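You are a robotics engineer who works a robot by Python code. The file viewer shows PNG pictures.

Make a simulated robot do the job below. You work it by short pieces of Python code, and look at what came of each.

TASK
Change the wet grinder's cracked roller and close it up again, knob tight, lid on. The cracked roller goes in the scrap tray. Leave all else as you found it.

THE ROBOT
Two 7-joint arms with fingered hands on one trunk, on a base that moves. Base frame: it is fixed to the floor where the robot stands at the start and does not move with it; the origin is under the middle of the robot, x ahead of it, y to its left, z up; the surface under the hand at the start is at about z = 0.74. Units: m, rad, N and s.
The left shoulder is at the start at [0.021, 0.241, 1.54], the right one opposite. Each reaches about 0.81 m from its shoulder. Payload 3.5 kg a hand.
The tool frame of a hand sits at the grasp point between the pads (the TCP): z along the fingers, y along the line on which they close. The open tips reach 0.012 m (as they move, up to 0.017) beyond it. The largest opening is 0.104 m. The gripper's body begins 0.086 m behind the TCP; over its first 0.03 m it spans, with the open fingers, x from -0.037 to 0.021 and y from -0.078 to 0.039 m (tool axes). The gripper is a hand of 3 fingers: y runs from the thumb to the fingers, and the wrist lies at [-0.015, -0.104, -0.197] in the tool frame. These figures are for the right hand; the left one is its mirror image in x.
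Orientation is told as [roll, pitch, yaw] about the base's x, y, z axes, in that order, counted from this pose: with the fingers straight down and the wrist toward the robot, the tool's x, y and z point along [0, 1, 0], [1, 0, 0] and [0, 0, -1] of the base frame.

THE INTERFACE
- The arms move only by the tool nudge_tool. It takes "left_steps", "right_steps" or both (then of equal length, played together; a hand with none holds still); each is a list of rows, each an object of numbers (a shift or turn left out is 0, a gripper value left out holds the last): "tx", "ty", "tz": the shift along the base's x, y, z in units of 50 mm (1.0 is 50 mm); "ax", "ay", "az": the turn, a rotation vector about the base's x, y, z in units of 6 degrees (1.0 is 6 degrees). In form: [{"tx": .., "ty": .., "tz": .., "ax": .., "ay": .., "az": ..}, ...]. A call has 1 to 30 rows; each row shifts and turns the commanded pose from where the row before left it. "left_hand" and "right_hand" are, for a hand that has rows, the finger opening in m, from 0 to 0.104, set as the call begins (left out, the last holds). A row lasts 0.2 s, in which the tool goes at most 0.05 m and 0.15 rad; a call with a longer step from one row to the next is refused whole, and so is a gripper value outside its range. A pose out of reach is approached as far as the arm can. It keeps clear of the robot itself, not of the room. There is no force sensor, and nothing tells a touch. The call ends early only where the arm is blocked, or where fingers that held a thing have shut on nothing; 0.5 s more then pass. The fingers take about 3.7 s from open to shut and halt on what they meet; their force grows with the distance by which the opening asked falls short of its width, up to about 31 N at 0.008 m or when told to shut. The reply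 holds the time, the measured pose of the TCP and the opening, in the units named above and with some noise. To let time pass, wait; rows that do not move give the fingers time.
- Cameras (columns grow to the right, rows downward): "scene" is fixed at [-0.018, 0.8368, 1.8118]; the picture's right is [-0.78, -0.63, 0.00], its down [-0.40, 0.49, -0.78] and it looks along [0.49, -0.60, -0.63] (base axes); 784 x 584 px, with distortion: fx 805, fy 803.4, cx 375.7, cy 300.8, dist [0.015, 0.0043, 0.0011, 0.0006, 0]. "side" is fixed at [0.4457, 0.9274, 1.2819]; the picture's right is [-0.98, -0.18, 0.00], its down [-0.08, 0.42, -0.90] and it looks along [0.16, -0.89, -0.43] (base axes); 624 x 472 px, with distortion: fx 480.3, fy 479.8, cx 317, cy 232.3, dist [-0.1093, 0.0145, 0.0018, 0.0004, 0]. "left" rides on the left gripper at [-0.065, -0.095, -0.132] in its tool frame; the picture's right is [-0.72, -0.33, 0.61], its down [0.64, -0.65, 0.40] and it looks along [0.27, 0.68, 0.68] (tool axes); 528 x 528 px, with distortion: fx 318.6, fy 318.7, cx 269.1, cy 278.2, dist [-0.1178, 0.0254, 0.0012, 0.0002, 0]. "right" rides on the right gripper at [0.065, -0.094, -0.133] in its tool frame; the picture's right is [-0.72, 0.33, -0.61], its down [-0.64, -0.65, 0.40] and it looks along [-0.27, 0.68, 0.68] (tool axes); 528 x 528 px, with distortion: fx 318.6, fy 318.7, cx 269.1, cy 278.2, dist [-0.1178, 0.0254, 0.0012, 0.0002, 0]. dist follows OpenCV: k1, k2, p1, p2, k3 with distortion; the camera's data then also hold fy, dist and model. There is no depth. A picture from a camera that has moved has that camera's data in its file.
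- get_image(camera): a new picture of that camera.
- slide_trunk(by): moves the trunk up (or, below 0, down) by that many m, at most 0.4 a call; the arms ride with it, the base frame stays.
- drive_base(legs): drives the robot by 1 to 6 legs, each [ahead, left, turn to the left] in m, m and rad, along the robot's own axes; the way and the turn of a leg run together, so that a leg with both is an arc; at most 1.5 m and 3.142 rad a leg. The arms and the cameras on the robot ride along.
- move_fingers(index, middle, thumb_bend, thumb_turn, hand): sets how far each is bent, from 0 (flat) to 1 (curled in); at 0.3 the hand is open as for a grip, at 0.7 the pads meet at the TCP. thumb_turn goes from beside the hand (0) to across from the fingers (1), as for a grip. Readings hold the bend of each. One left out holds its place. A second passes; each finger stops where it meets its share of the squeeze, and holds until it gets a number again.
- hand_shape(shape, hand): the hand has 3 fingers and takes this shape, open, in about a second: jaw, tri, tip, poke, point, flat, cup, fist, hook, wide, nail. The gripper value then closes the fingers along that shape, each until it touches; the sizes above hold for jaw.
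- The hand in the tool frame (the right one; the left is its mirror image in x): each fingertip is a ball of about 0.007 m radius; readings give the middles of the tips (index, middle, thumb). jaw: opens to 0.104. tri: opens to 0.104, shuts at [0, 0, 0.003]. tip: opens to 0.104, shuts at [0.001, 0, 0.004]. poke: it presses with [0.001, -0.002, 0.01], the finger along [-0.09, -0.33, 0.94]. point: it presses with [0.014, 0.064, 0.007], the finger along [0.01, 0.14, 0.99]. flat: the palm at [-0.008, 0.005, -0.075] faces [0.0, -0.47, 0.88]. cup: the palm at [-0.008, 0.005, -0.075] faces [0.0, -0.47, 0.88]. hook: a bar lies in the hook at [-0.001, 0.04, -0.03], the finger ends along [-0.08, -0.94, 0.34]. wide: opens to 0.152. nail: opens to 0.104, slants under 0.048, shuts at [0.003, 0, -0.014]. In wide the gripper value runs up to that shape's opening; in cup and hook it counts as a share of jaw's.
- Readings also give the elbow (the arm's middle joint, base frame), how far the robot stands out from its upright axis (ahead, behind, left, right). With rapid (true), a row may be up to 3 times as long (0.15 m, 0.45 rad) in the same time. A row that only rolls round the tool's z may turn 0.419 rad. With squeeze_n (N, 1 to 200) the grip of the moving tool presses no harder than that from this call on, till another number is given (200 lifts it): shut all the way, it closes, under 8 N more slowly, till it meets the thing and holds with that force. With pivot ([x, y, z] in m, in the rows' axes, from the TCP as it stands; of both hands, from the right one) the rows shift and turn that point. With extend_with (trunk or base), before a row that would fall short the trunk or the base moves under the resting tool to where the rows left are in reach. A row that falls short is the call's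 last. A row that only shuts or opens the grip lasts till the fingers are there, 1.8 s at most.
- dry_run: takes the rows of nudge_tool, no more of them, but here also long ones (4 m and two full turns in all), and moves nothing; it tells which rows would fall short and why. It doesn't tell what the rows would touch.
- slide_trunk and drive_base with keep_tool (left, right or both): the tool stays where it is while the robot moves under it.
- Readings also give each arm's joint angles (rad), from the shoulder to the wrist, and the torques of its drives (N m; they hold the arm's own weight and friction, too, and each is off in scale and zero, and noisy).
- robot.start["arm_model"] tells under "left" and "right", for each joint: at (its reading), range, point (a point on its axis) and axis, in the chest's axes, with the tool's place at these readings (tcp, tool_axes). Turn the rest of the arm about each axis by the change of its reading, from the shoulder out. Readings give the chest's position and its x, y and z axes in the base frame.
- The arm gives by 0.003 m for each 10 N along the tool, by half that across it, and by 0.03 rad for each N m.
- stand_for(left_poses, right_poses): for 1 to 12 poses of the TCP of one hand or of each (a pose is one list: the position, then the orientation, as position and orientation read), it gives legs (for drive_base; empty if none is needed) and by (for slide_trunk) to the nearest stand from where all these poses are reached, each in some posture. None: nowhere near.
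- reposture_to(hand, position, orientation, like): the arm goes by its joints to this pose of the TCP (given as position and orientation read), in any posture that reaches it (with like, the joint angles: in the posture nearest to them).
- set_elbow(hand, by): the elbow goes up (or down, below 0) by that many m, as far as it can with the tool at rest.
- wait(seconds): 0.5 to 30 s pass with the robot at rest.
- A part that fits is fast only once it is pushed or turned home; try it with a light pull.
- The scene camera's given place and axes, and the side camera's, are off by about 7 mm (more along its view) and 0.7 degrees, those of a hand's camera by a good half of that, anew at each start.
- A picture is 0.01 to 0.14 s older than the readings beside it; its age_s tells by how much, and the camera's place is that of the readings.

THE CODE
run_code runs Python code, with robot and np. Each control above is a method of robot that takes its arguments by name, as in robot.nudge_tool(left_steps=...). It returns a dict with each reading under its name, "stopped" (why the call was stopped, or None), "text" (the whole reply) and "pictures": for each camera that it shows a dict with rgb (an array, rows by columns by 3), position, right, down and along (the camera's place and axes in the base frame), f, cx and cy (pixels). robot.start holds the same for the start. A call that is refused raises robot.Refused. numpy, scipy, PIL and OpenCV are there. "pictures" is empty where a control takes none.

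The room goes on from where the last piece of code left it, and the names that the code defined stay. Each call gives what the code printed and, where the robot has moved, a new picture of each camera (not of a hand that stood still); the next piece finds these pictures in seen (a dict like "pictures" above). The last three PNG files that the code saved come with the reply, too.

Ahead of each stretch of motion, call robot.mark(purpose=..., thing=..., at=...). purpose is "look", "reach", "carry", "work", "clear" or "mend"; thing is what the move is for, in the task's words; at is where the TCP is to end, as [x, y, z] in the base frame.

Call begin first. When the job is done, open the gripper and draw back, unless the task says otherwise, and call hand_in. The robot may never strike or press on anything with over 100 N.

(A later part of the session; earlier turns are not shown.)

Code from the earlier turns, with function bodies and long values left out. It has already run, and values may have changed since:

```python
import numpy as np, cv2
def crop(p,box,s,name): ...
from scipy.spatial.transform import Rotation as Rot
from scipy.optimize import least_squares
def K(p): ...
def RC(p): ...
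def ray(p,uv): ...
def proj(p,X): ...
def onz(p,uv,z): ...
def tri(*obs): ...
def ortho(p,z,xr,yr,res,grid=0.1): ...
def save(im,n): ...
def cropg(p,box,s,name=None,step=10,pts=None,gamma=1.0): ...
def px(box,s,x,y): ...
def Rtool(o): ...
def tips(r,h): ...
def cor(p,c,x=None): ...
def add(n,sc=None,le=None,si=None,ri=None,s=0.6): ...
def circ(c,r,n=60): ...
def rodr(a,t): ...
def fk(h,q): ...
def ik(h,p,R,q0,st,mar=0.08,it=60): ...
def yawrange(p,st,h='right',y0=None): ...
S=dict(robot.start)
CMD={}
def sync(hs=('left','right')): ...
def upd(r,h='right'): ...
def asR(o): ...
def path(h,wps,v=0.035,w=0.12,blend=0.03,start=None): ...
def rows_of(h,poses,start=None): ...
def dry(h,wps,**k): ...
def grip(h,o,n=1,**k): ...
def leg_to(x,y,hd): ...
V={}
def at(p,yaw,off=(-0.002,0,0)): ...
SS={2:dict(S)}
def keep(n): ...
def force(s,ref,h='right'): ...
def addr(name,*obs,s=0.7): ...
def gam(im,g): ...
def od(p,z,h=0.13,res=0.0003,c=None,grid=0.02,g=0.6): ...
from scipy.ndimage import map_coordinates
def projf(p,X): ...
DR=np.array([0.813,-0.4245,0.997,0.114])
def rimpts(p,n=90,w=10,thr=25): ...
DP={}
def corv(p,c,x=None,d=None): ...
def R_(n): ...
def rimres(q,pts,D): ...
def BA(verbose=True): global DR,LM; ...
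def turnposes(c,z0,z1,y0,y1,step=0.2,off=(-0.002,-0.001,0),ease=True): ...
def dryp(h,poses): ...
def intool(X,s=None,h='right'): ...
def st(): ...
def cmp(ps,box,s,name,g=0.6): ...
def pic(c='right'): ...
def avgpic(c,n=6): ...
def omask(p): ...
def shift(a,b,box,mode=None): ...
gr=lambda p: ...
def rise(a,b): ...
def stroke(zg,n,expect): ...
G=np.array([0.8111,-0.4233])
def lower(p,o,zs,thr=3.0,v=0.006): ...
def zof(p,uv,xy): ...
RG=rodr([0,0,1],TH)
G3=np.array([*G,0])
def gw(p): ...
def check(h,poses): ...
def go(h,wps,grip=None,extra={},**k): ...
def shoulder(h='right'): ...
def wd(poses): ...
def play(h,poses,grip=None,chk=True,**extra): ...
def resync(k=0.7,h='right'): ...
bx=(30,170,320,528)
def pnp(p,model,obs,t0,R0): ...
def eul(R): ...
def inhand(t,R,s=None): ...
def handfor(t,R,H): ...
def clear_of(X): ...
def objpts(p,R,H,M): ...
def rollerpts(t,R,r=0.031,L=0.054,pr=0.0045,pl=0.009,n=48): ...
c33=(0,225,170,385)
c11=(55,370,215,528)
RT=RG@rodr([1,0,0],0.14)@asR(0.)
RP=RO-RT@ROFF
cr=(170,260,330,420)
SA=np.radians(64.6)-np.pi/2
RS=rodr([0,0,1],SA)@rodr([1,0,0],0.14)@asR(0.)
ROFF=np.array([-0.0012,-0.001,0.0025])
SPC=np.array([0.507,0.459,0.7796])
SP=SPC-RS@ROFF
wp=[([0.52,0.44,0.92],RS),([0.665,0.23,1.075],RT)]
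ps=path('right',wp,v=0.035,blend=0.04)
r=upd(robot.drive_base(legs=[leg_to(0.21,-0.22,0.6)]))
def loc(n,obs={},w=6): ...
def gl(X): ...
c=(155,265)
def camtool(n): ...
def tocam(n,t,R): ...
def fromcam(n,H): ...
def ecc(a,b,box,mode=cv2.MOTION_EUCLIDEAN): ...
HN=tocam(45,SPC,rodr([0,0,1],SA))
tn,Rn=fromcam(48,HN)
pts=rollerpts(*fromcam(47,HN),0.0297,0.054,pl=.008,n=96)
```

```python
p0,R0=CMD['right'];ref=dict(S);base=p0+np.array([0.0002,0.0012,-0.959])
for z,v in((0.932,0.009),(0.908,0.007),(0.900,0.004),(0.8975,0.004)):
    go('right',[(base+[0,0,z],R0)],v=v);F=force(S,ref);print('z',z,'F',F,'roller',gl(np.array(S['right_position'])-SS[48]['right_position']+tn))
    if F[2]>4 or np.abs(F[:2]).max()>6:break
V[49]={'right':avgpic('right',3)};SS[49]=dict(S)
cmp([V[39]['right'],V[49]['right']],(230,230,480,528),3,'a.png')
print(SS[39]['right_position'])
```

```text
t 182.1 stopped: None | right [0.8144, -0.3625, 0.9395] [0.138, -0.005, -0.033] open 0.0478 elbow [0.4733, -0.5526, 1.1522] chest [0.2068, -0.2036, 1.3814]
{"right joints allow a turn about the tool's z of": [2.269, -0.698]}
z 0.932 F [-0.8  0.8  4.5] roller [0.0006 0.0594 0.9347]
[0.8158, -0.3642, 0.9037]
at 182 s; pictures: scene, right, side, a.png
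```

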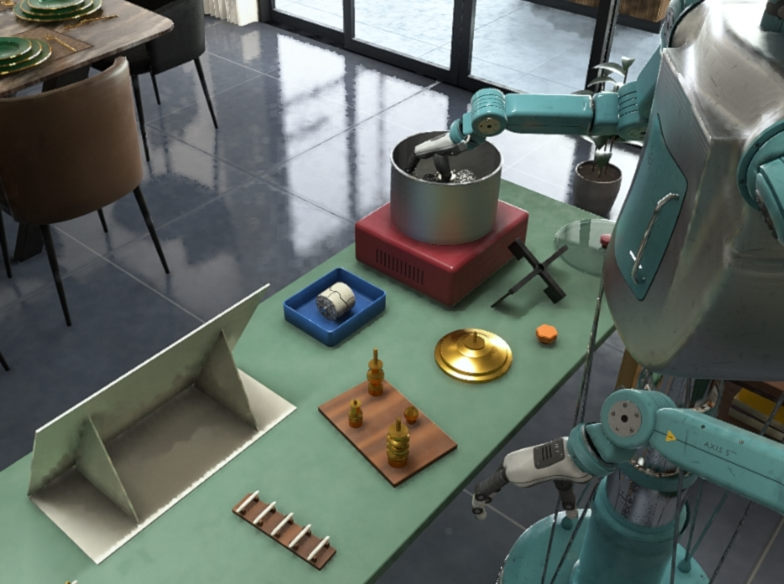

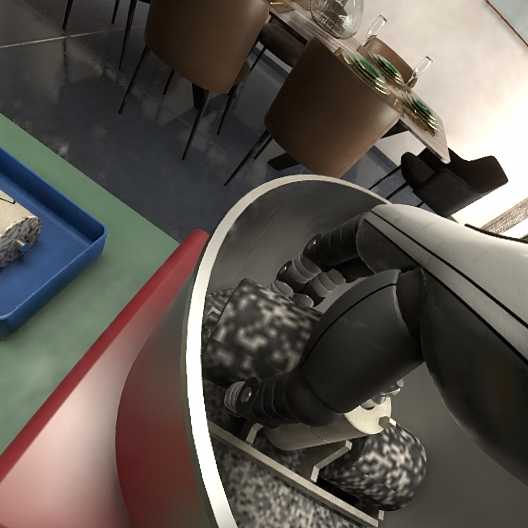

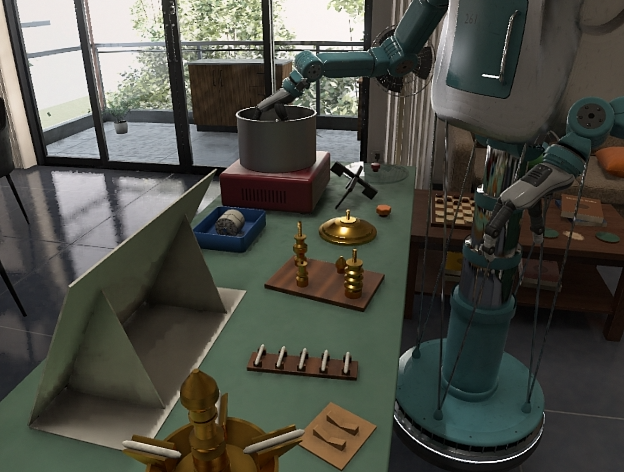

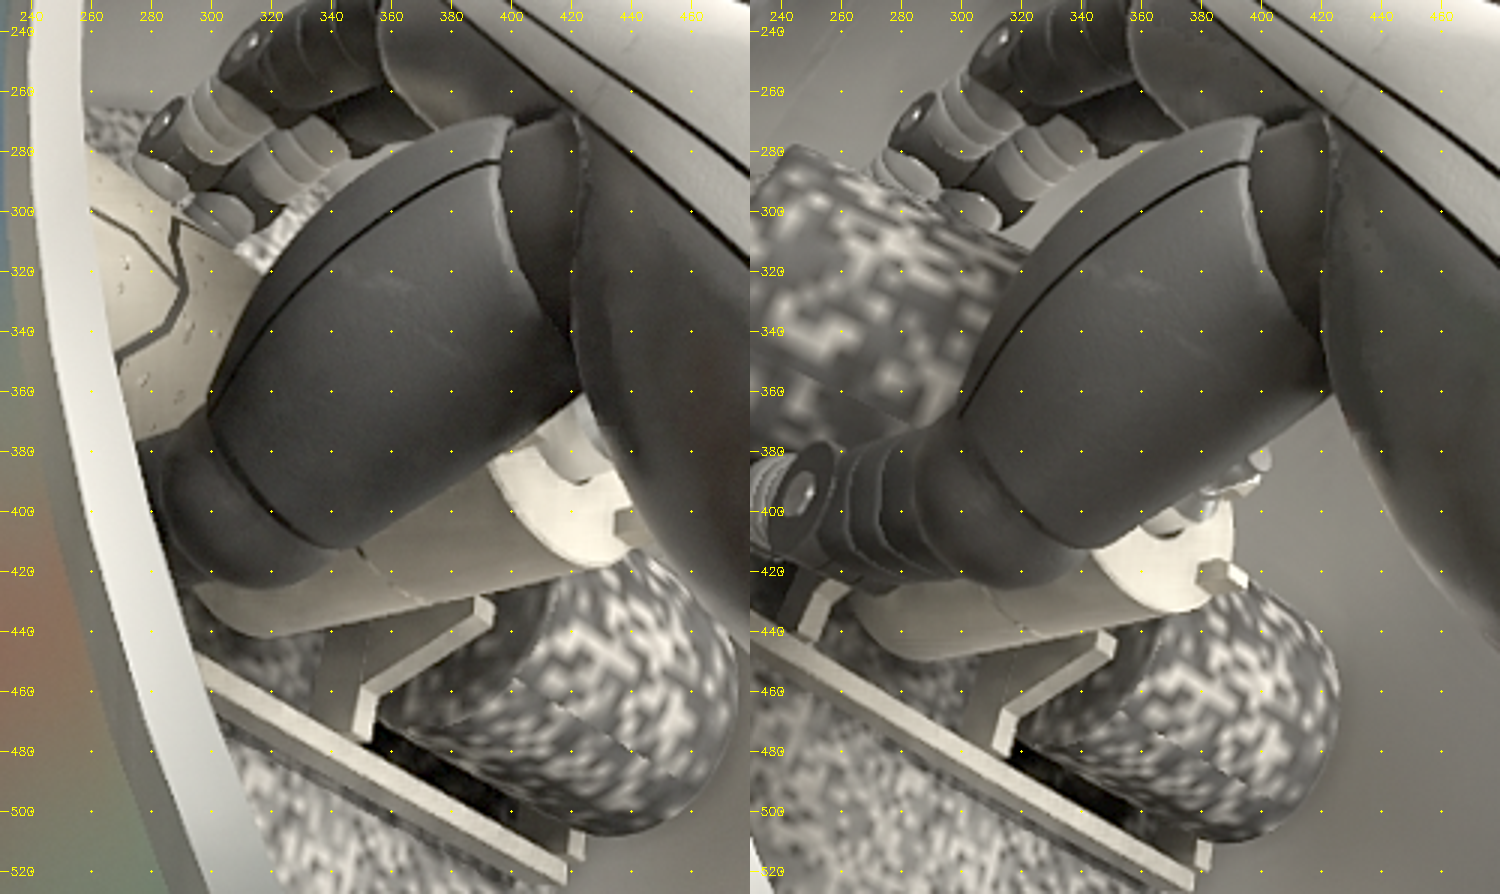

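```python
loc(49)
c49=(185,255,335,420);cropg(R_(49),c49,7,'a.png',20,None,gamma=0.5)
pts=np.vstack([circ([*G,0.951],0.0215,60),circ([*G,0.91],0.0215,30)])
cropg(R_(49),(250,360,440,528),6,'b.png',20,pts,gamma=0.8)
cropg(R_(33),(90,270,230,400),8,'c.png',20,pts,gamma=0.8);
print(S['right_fingertips'])
```

```text
view 49 [ 0.0008 -0.0003  0.0012  0.0001  0.0009  0.0001] rim 16 0.19 []
[[0.0062, 0.0329, 0.0032], [-0.0101, 0.0331, 0.0032], [-0.0007, -0.0347, 0.0027]]
at 182 s; pictures: a.png, b.png, c.png
```

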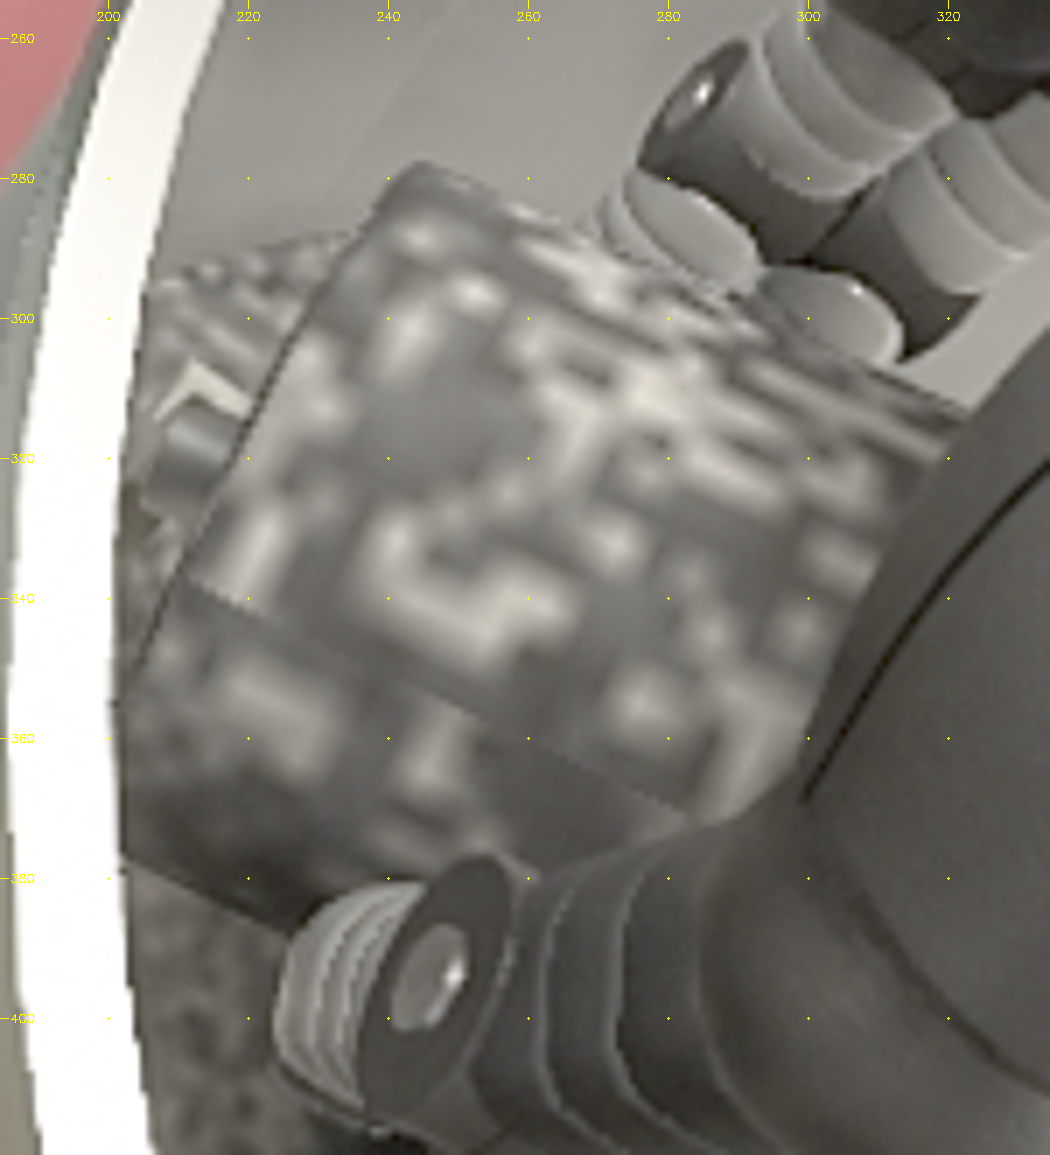

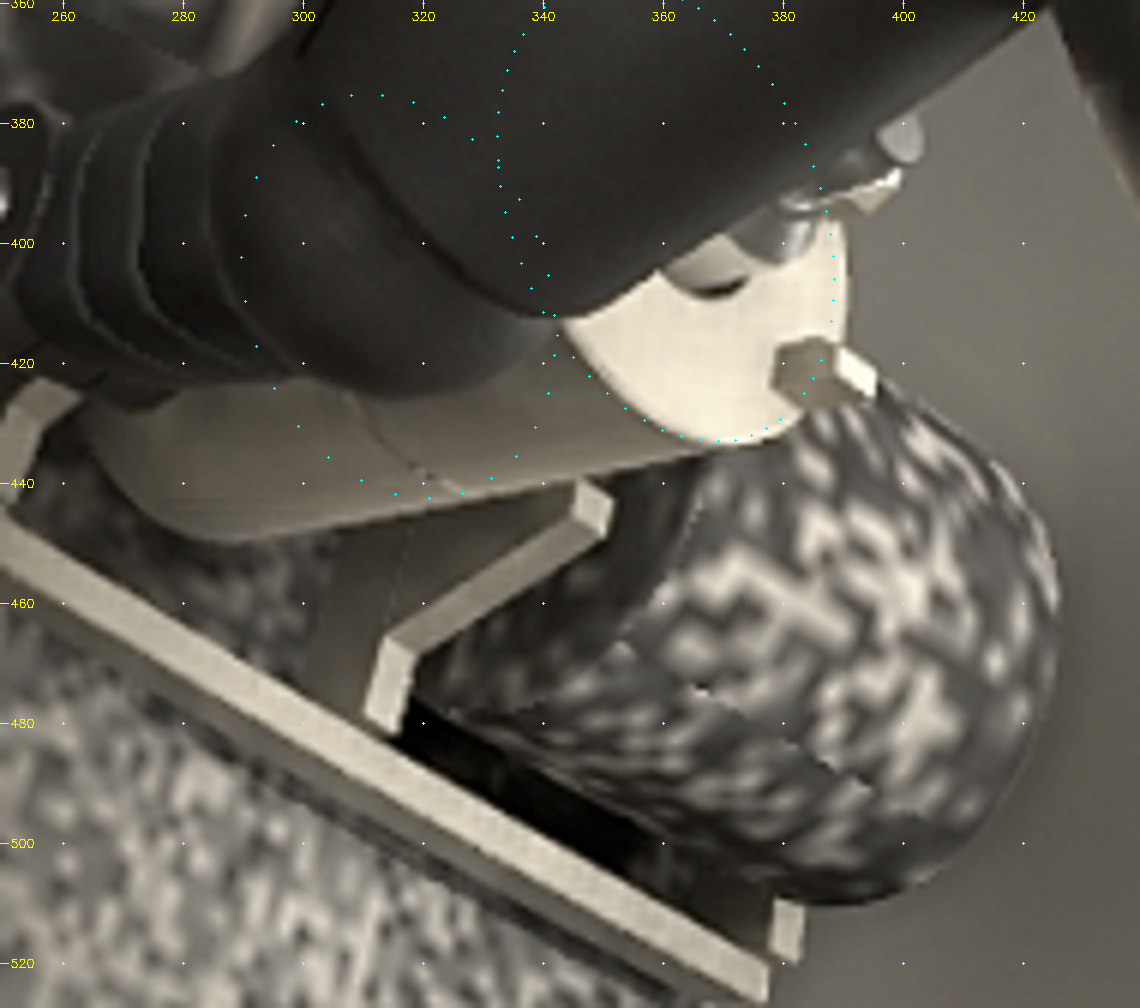

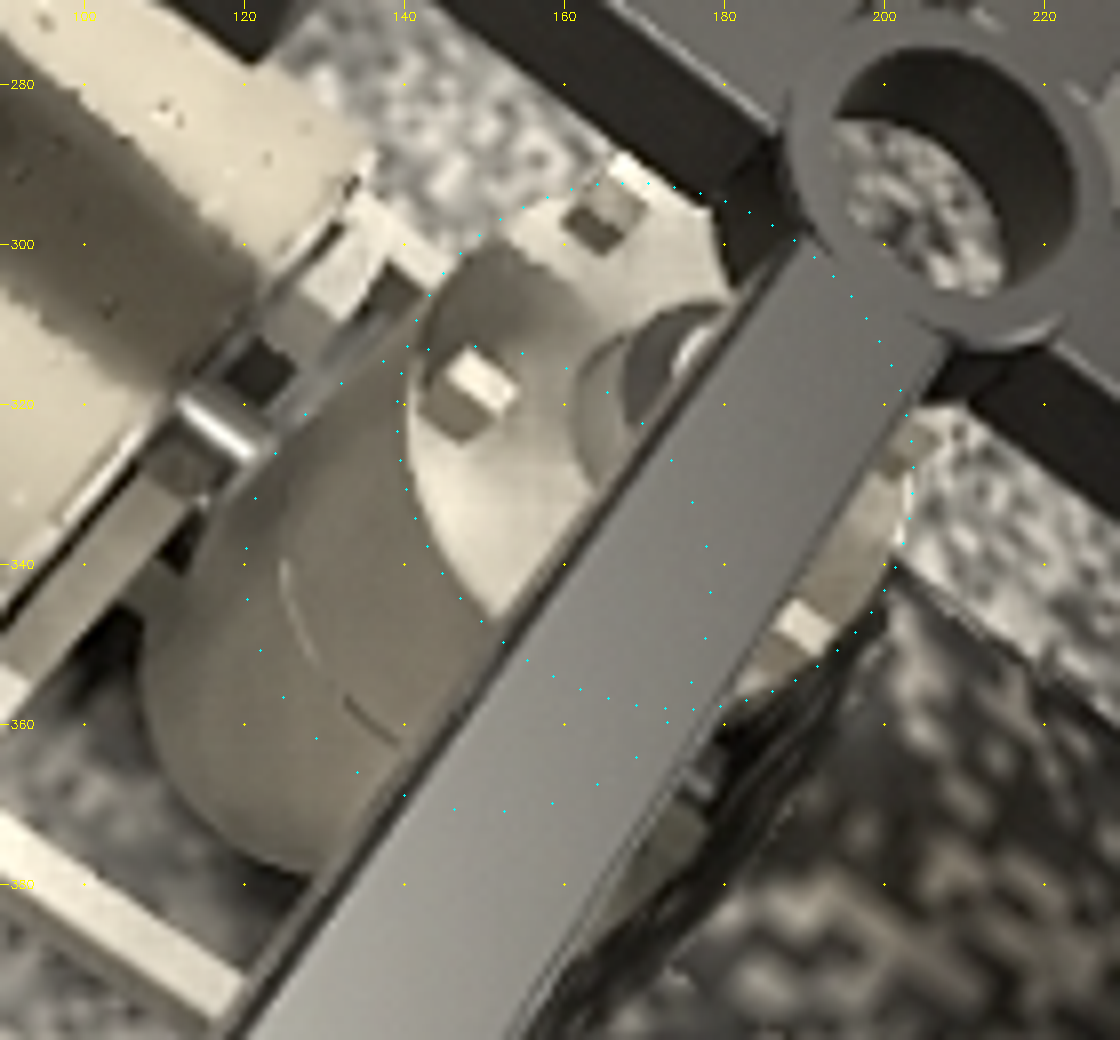

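```python
from scipy.ndimage import gaussian_filter
RR_=0.0297
def cylpts(n,H,mask_poly):
    t,R=fromcam(n,H);q=R_(n);a,y=np.meshgrid(np.linspace(0,2*np.pi,240),np.linspace(-.024,.024,60))
    M=np.stack([RR_*np.cos(a),y,RR_*np.sin(a)],-1).reshape(-1,3);N=M*[1,0,1]/RR_;X=t+M@R.T;v=q['position']-X;v/=np.linalg.norm(v,axis=1)[:,None]
    uv=projf(q,X);ok=((N@R.T*v).sum(1)>0.5)&np.array([cv2.pointPolygonTest(np.array(mask_poly,np.float32),tuple(map(float,u)),False)>0 for u in uv]);return M[ok],uv[ok]
def hp(p,s): g=np.log(gr(p)+10);return gaussian_filter(g,s)-gaussian_filter(g,s+5)
MM,uv0=cylpts(47,HN,[(200,370),(240,372),(260,370),(292,362),(304,335),(312,320),(255,280)])
def fitroller(n,H0):
    t0,R0=fromcam(n,H0);q=R_(n);x=np.zeros(6)
    for s in(2.5,1.5,0.8):
        A=map_coordinates(hp(V[47]['right'],s),uv0.T[::-1],order=1);A=(A-A.mean())/A.std();B=hp(V[n]['right'],s)
        def f(x):
            b=map_coordinates(B,projf(q,t0+x[3:]+MM@(Rot.from_rotvec(x[:3]).as_matrix()@R0).T).T[::-1],order=1);return (b-b.mean())/b.std()-A
        so=least_squares(f,x,x_scale=[.03]*3+[.001]*3,loss='soft_l1',f_scale=.3);x=so.x
    t,R=t0+x[3:],Rot.from_rotvec(x[:3]).as_matrix()@R0
    return tocam(n,t,R),so.fun.std()
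def rotH(n,H,deg): t,R=fromcam(n,H);return tocam(n,t,rodr(Rtool(SS[n]['right_orientation'])[:,1],np.radians(deg))@R)
def showroller(n,H):
    t,R=fromcam(n,H);a=RG.T@R[:,1];print('view',n,'centre',gl(t),'tilt %.1f yaw %.1f'%(np.degrees(np.arcsin(a[2])),np.degrees(np.arctan2(-a[0],a[1]))),'in tool',intool(t,SS[n]),'inner pin end',gl(t-.0362*R[:,1]))
H,e=fitroller(48,HN);showroller(48,H);print(e)
res=[fitroller(49,rotH(49,HN,d)) for d in(-15,-20,-25,-30)]
for H,e in res: showroller(49,H);print(e)
H49=min(res,key=lambda r:r[1])[0]
cropg(R_(49),c49,7,'a.png',20,rollerpts(*fromcam(49,H49),RR_,0.054,pl=.009,n=96),gamma=0.5);
```

```text
view 48 centre [0.0004 0.0563 0.9596] tilt -0.4 yaw -0.3 in tool [-0.0022 -0.0007  0.0045] inner pin end [0.0002 0.0201 0.9598]
0.14244325910346617
view 49 centre [0.0019 0.0574 0.9363] tilt -16.5 yaw 0.1 in tool [-0.0038  0.0007  0.0027] inner pin end [0.002  0.0227 0.9466]
0.15589268191536765
view 49 centre [0.0019 0.0574 0.9363] tilt -16.5 yaw 0.1 in tool [-0.0038  0.0007  0.0027] inner pin end [0.002  0.0227 0.9466]
0.1558926818009967
view 49 centre [0.0019 0.0574 0.9363] tilt -16.5 yaw 0.1 in tool [-0.0038  0.0007  0.0027] inner pin end [0.002  0.0227 0.9466]
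0.15589268150533936
view 49 centre [0.0032 0.0559 0.9362] tilt -42.0 yaw -10.0 in tool [-0.0054  0.002   0.0026] inner pin end [-0.0014  0.0294  0.9604]
1.2411966270763937
at 182 s; pictures: a.png
```

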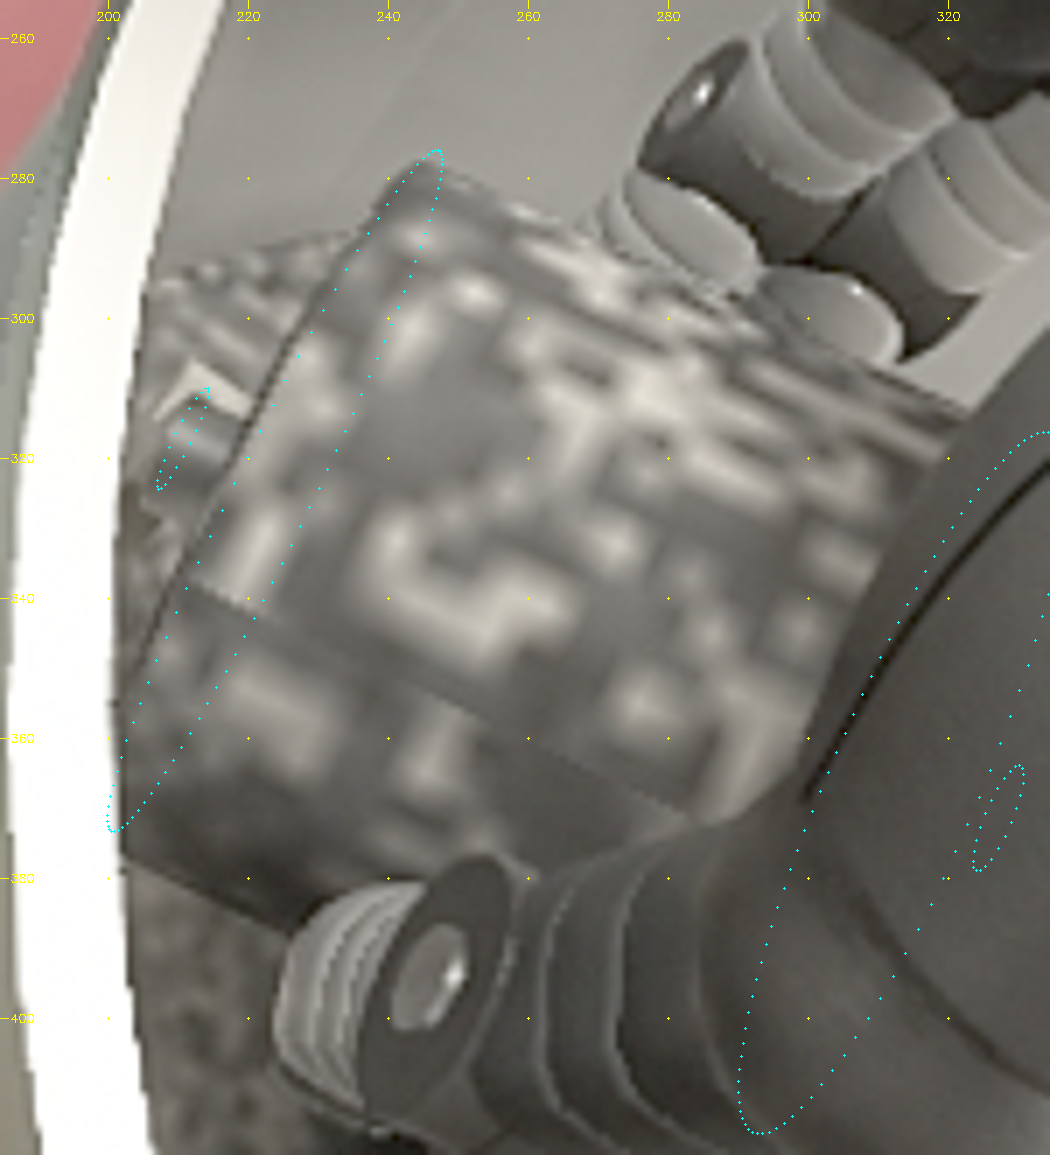

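```python
robot.mark(purpose='mend',thing='new roller',at=list(gw([0,0.093,1.03])))
HT=inhand(*fromcam(49,H49),SS[49]);print(HT[0])
def tiltR(a): return RG@rodr([1,0,0],a)@asR(0.)
def forc(c,a): R=tiltR(a);return gw(c)-R@HT[0],R
A1=0.138+np.radians(16)
go('right',[forc([.001,0.060,0.95],.138),forc([0,0.062,0.985],.138),forc([0,0.066,1.042],0.3),forc([0,0.093,1.042],A1),forc([0,0.093,1.036],A1)],v=0.014,w=0.08,blend=0.008)
V[50]={c:avgpic(c,3) for c in('right','scene')};SS[50]=dict(S);loc(50)
H50,e=fitroller(50,H49);showroller(50,H50);print(e)
```

```text
[-0.0038  0.0007  0.0027]
t 184.8 stopped: None | right [0.8144, -0.3286, 1.0399] [0.414, 0.003, -0.035] open 0.0478 elbow [0.4764, -0.568, 1.1651] chest [0.2085, -0.205, 1.3813]
{"right joints allow a turn about the tool's z of": [1.222, -3.142]}
view 50 [-0.0016 -0.0011  0.0005  0.0001  0.0003  0.0013] rim 12 0.59 []
view 50 centre [-0.0005  0.093   1.0366] tilt 4.1 yaw 0.0 in tool [-0.0029 -0.0006  0.0023] inner pin end [-0.0005  0.0569  1.0341]
0.11870257516202322
at 185 s; pictures: scene, right, side
```

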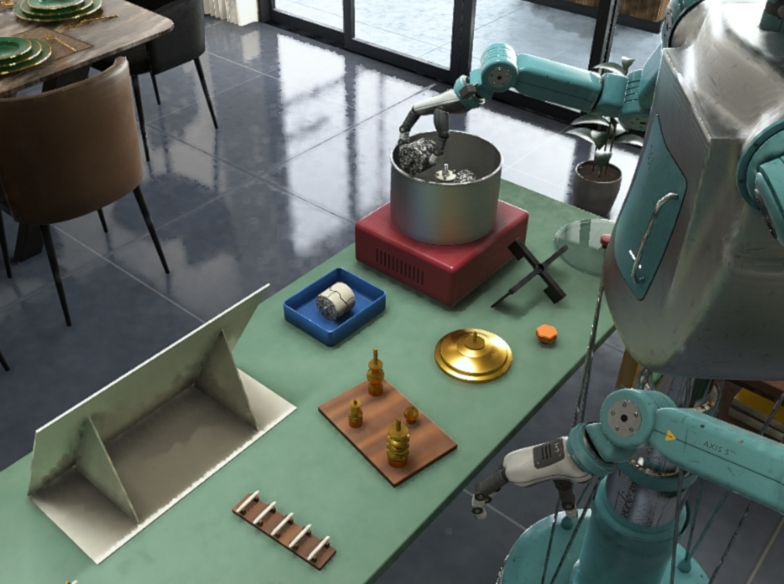

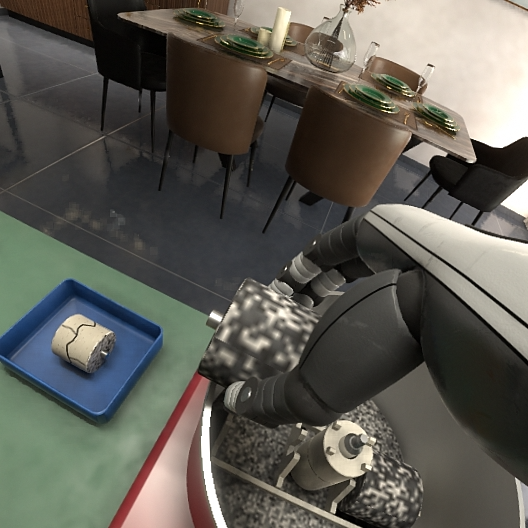

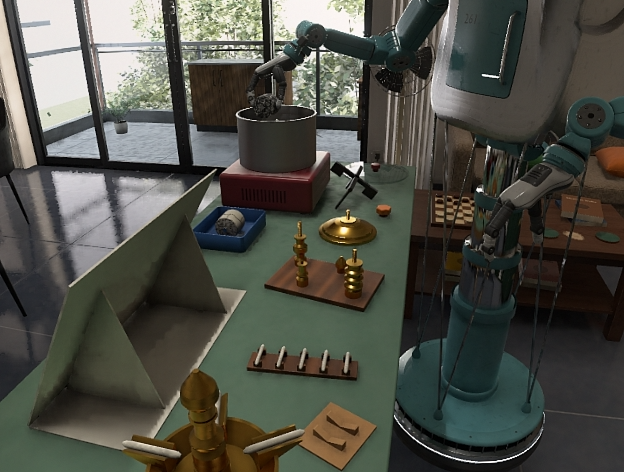

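```python
HT=inhand(*fromcam(50,H50),SS[50]);ref=dict(S)
go('right',[forc([0,0.093,1.0275],0.342),forc([0,0.093,1.026],0.09)],v=0.005,w=0.04,blend=0.001);print(force(S,ref))
V[51]={c:avgpic(c,3) for c in('right','scene')};SS[51]=dict(S);loc(51)
def bestfit(n,H0,ds=(0,)):
    H,e=min([fitroller(n,rotH(n,H0,d)) for d in ds],key=lambda r:r[1]);showroller(n,H);print('fit',e);return H
H51=bestfit(51,HN,(-8,-4,0,4,8))
```

```text
t 187.1 stopped: None | right [0.8153, -0.3277, 1.0347] [0.099, -0.002, -0.04] open 0.0472 elbow [0.5125, -0.5476, 1.167] chest [0.2082, -0.2041, 1.3814]
{"right joints allow a turn about the tool's z of": [1.047, -3.316]}
[-0.6  1.5  8.8]
view 51 [-0.002  -0.      0.0001 -0.0001  0.0003  0.0003] rim 15 0.29 []
view 51 centre [0.0013 0.0945 1.0295] tilt -1.5 yaw -1.7 in tool [-0.0017  0.0004  0.005 ] inner pin end [0.0002 0.0584 1.0305]
fit 0.10082075655017847
at 187 s; pictures: scene, right, side
```

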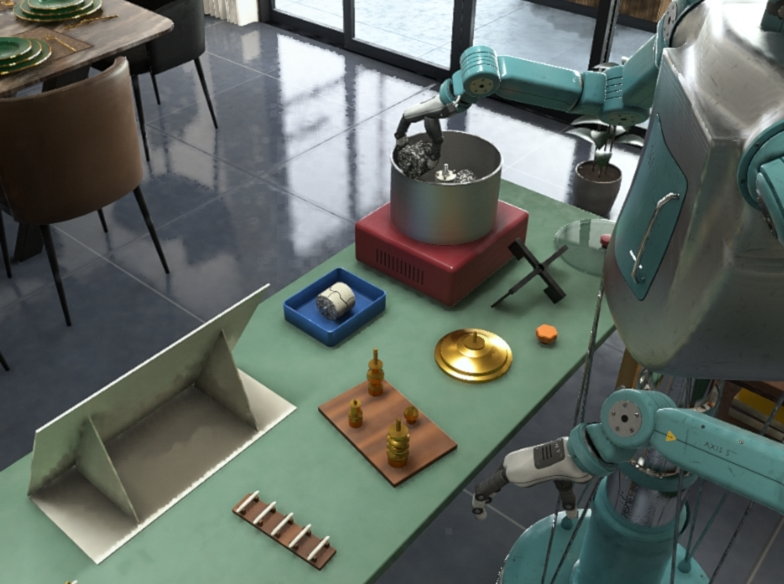

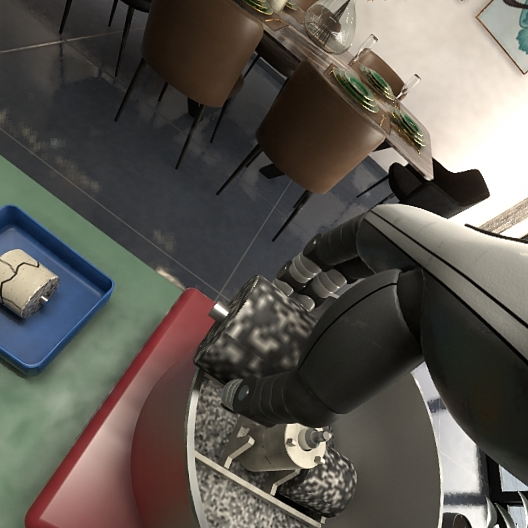

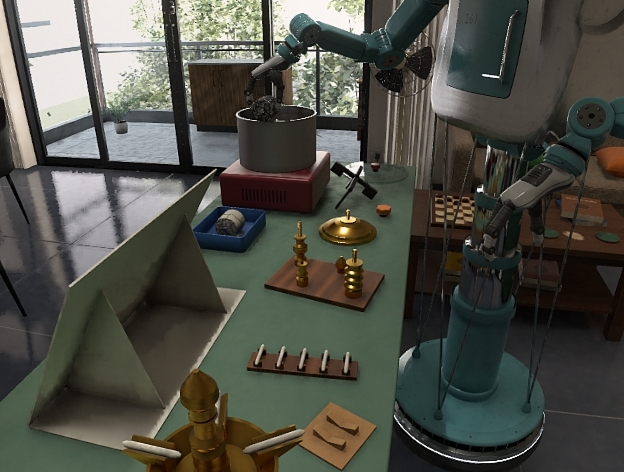

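```python
robot.mark(purpose='carry',thing='new roller',at=list(RP))
HT=inhand(*fromcam(51,H51),SS[51])
go('right',[forc([0,0.093,1.04],0.12),forc([0,0.065,1.04],0.18),forc([0,0.064,0.965],0.18)],v=0.013,w=0.06,blend=0.005)
V[52]={c:avgpic(c,4) for c in('right','scene')};SS[52]=dict(S);loc(52)
H52=bestfit(52,H51,(-4,0))
pts=np.vstack([rollerpts(*fromcam(52,H52),RR_,0.054,pl=.009,n=96),LM['slotA'],LM['slotB'],LM['railNR'],circ([*G,0.951],0.022,60)])
c52=(160,265,400,528);cropg(R_(52),c52,4.5,'a.png',20,pts,gamma=0.6);print(CMD['right'][0])
```

```text
t 189.8 stopped: None | right [0.8121, -0.3591, 0.9691] [0.176, -0.004, -0.033] open 0.0481 elbow [0.4761, -0.5607, 1.1577] chest [0.2069, -0.2051, 1.3821]
{"right joints allow a turn about the tool's z of": [2.618, -0.698]}
view 52 [ 0.0006 -0.0016  0.0019  0.0006  0.0007 -0.0002] rim 33 0.34 []
view 52 centre [-0.001   0.0627  0.9671] tilt -6.8 yaw -0.2 in tool [-0.0018  0.0002  0.0017] inner pin end [-0.0011  0.0268  0.9714]
fit 0.1341368284541503
[ 0.8129 -0.3586  0.9703]
at 190 s; pictures: scene, right, side, a.png
```

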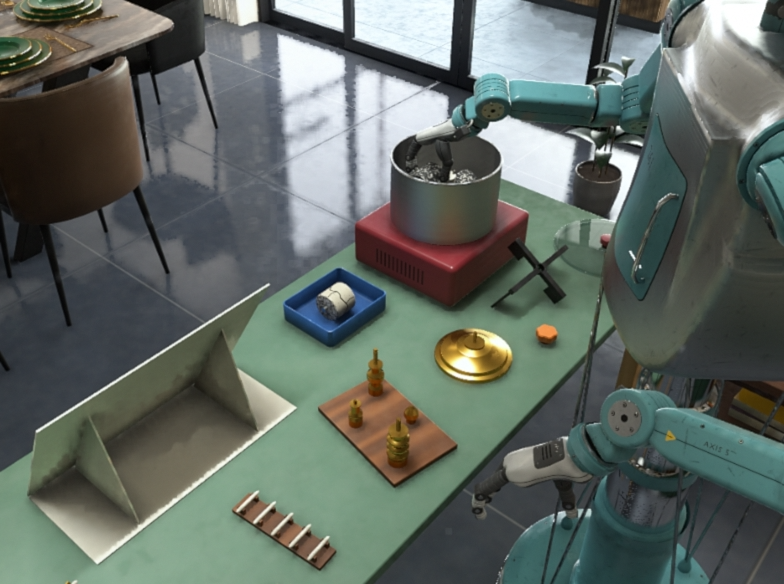

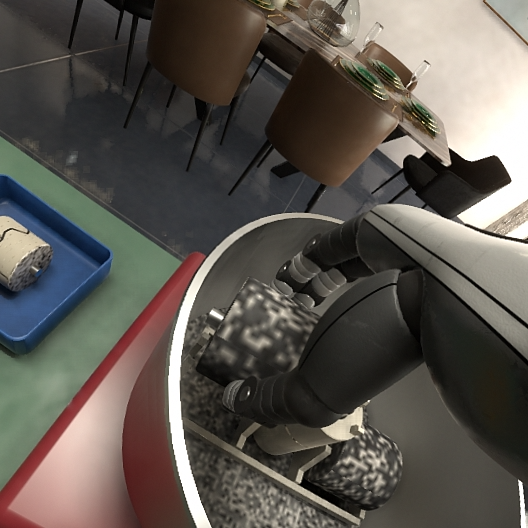

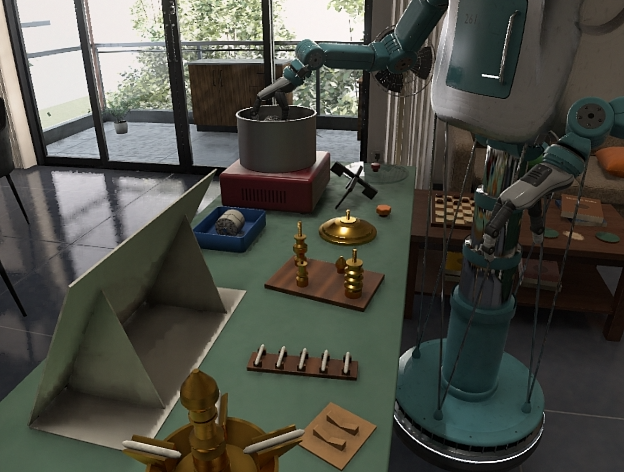

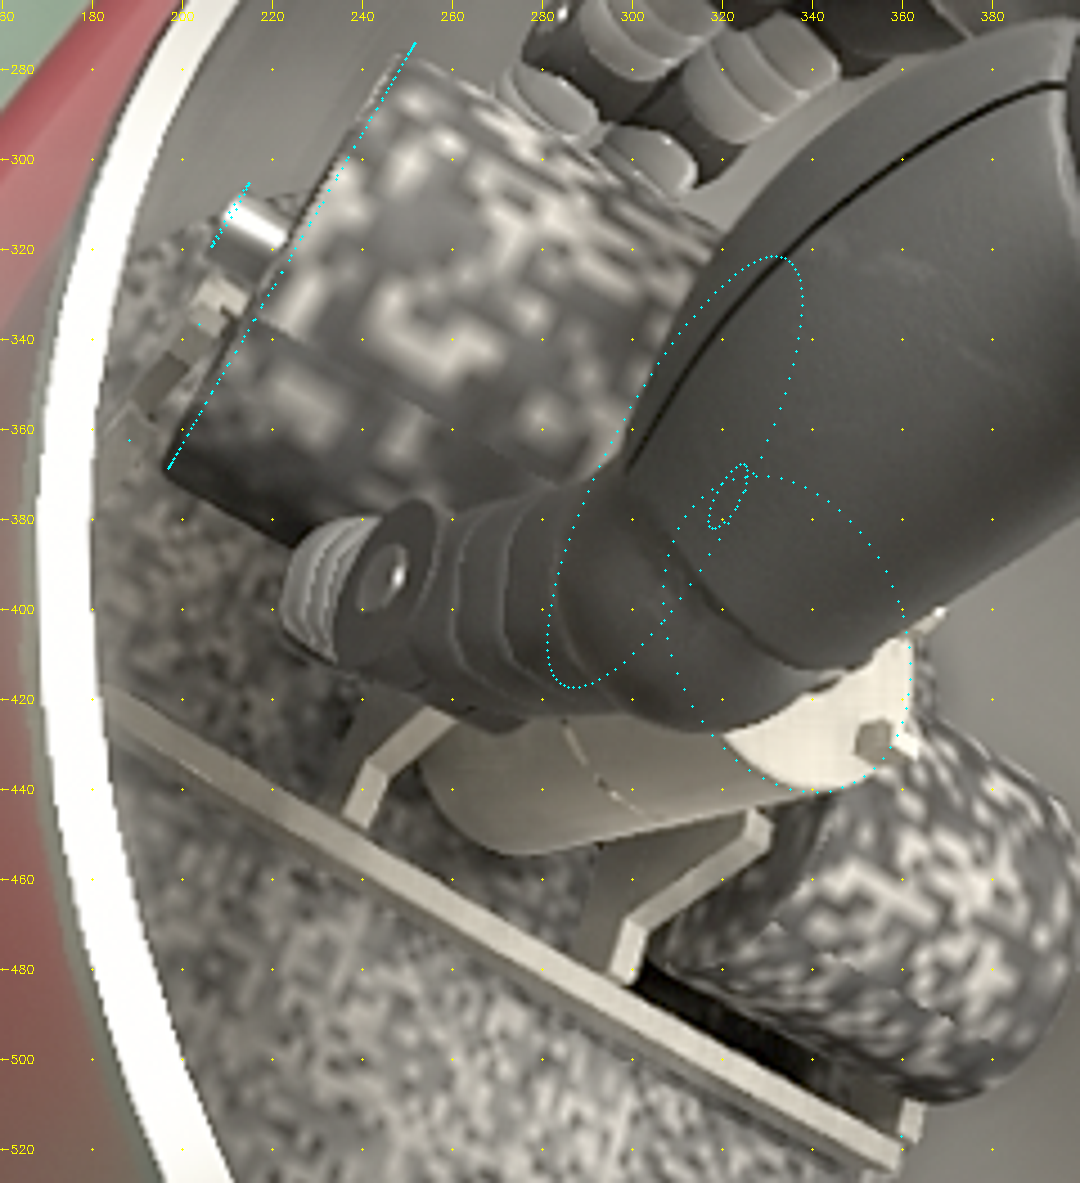

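```python
loc(52,{'slotA':px(c52,4.5,131,433),'slotB':px(c52,4.5,204,317),'railNR':px(c52,4.5,899,1143)});showroller(52,H52)
class Held:
    def __init__(s,n,H):
        t,R=fromcam(n,H);p,Q=CMD['right'];s.H=(Q.T@(t-p),Q.T@R);s.Hm=inhand(t,R,SS[n]);s.R=R
    def pose(s,t,R): return handfor(t,R,s.H)
    def now(s): return np.array(S['right_position'])+Rtool(S['right_orientation'])@s.Hm[0]
def axisR(R,tilt):
    a=R[:,1];b=RG@np.array([0,np.cos(np.radians(tilt)),np.sin(np.radians(tilt))]);return Rot.from_rotvec(np.cross(a,b)).as_matrix()@R
hd=Held(52,H52)
def rp(c,tilt): return hd.pose(gw(c),axisR(hd.R,tilt))
ref=dict(S)
go('right',[rp([0,0.063,0.9485],-2),rp([0,0.0588,0.9475],-2)],v=0.005,w=0.03,blend=0.0005);print(force(S,ref),gl(hd.now()))
def look(n,cams=('right',)):
    V[n]={c:avgpic(c,4) for c in cams};SS[n]=dict(S);loc(n)
look(53);H53=bestfit(53,H52)
pts=np.vstack([rollerpts(*fromcam(53,H53),RR_,0.054,pl=.009,n=96),LM['slotA'],LM['slotB'],LM['railNR'],circ([*G,0.951],0.022,60)])
c53=(180,265,420,528);cropg(R_(53),c53,4.5,'a.png',20,pts,gamma=0.6);
```

```text
view 52 [-0.0004 -0.0008  0.0132 -0.0004 -0.0002 -0.0005] rim 30 0.17 [ 0.3  0.2 -0.1  0.6 -0.  -0.3]
view 52 centre [-0.0016  0.0627  0.9669] tilt -6.9 yaw 0.4 in tool [-0.0018 -0.0004  0.0019] inner pin end [-0.0013  0.0268  0.9712]
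t 191.1 stopped: None | right [0.8133, -0.3631, 0.9525] [0.262, -0.001, -0.038] open 0.0481 elbow [0.4642, -0.5629, 1.1541] chest [0.2068, -0.2052, 1.3821]
{"right joints allow a turn about the tool's z of": [2.618, -0.524]}
[ 0.2 -0.6  0.1] [-0.0003  0.059   0.9501]
view 53 [ 0.0002 -0.      0.0002 -0.0002  0.0004  0.    ] rim 23 0.14 []
view 53 centre [0.0013 0.0601 0.9482] tilt -1.7 yaw -0.6 in tool [-0.0012  0.0011  0.0041] inner pin end [0.0009 0.0239 0.9493]
fit 0.13490405973551314
at 191 s; pictures: scene, right, side, a.png
```

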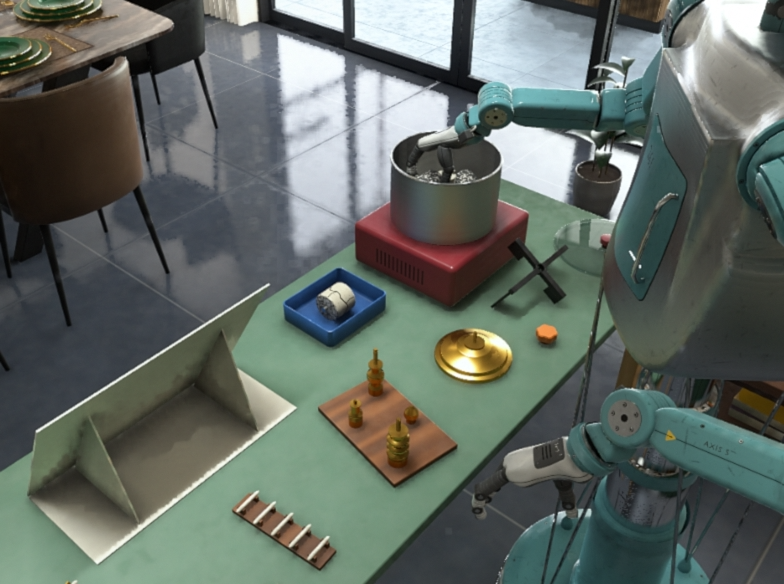

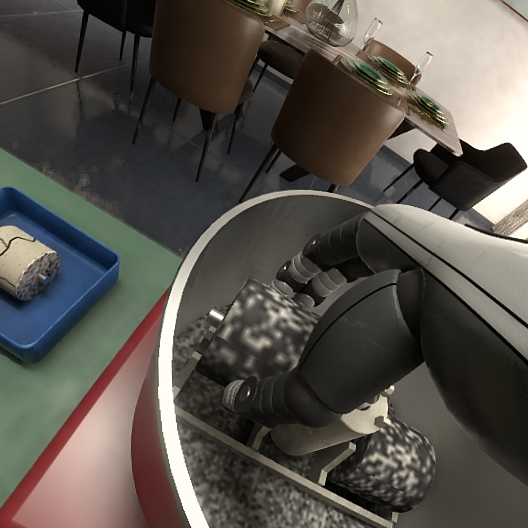

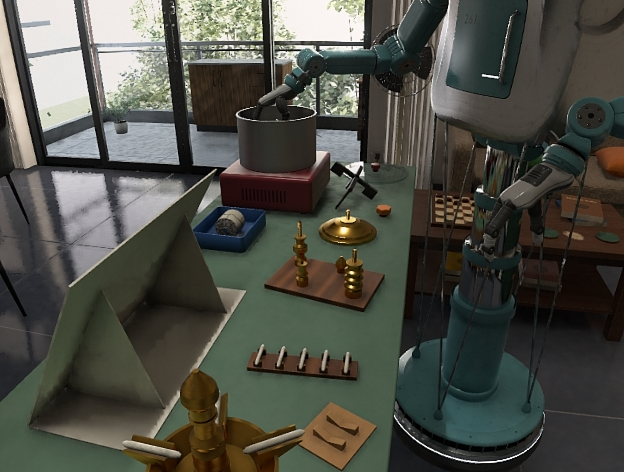

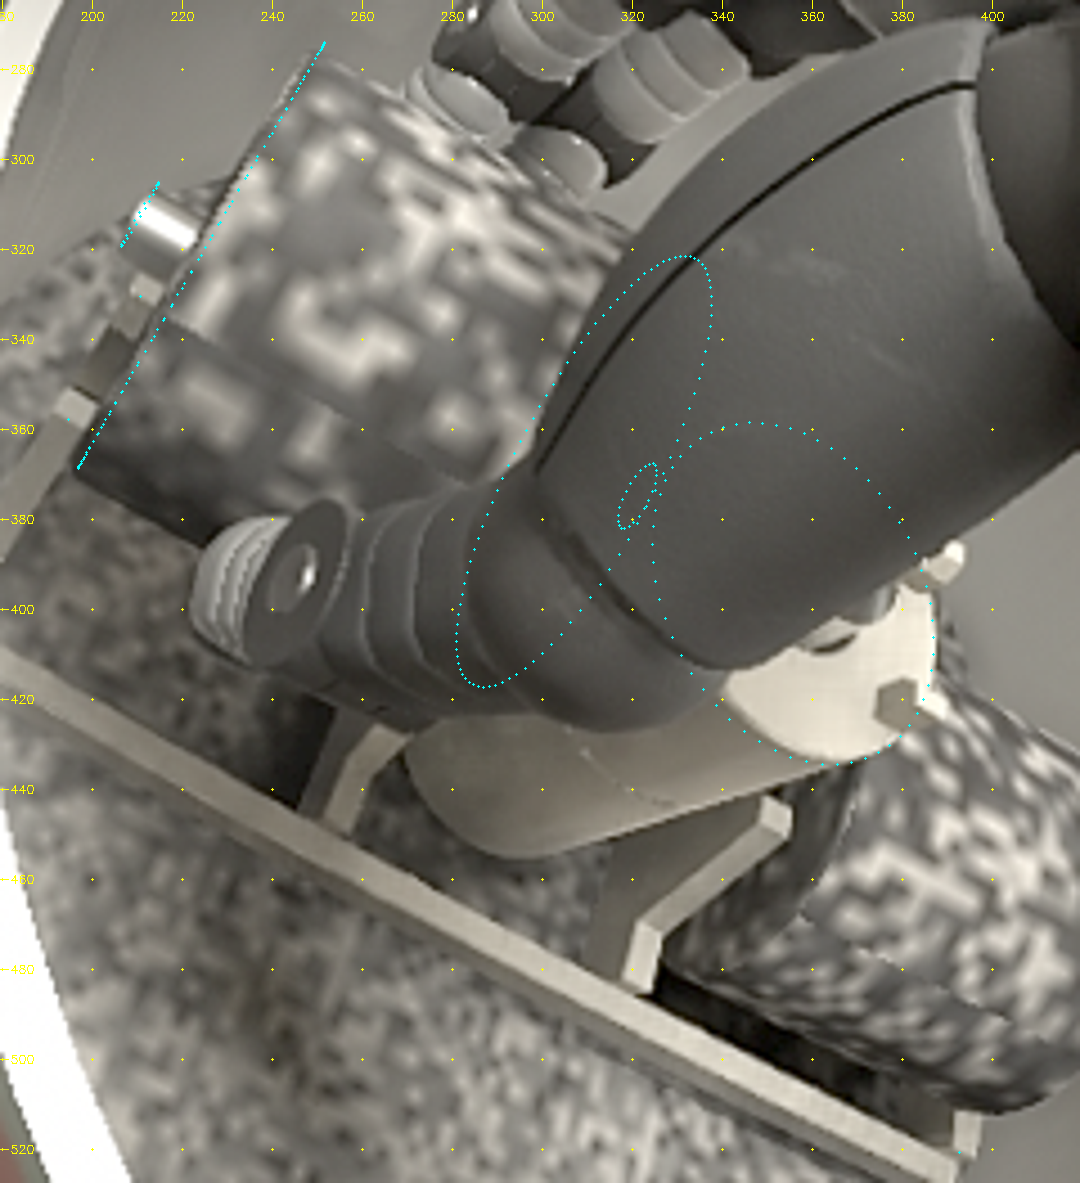

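```python
hd=Held(53,H53);ref=dict(S)
go('right',[rp([0.0003,0.0584,0.946],-1.5),rp([0.0003,0.0584,0.934],-1.5)],v=0.004,w=0.03,blend=0.0005);print(force(S,ref),gl(hd.now()))
look(54);H54=bestfit(54,H53,(-5,0,5))
pts=np.vstack([LM['slotA'],LM['slotB'],LM['railNR'],circ([*G,0.951],0.022,60)])
cropg(R_(54),c53,4.5,'a.png',20,pts,gamma=0.6);
```

```text
t 192.6 stopped: None | right [0.8133, -0.3647, 0.938] [0.267, 0.004, -0.029] open 0.0477 elbow [0.466, -0.5641, 1.1536] chest [0.2067, -0.2049, 1.3821]
{"right joints allow a turn about the tool's z of": [2.443, -0.524]}
[-1.6 -0.5  2.4] [0.0013 0.0585 0.9337]
view 54 [-0.0014 -0.0029 -0.0003 -0.     -0.0002  0.0005] rim 24 0.14 []
view 54 centre [0.0002 0.057  0.9344] tilt -1.0 yaw -0.5 in tool [-0.0025 -0.      0.0031] inner pin end [-0.0001  0.0208  0.935 ]
fit 0.13236764574043866
at 193 s; pictures: scene, right, side, a.png
```

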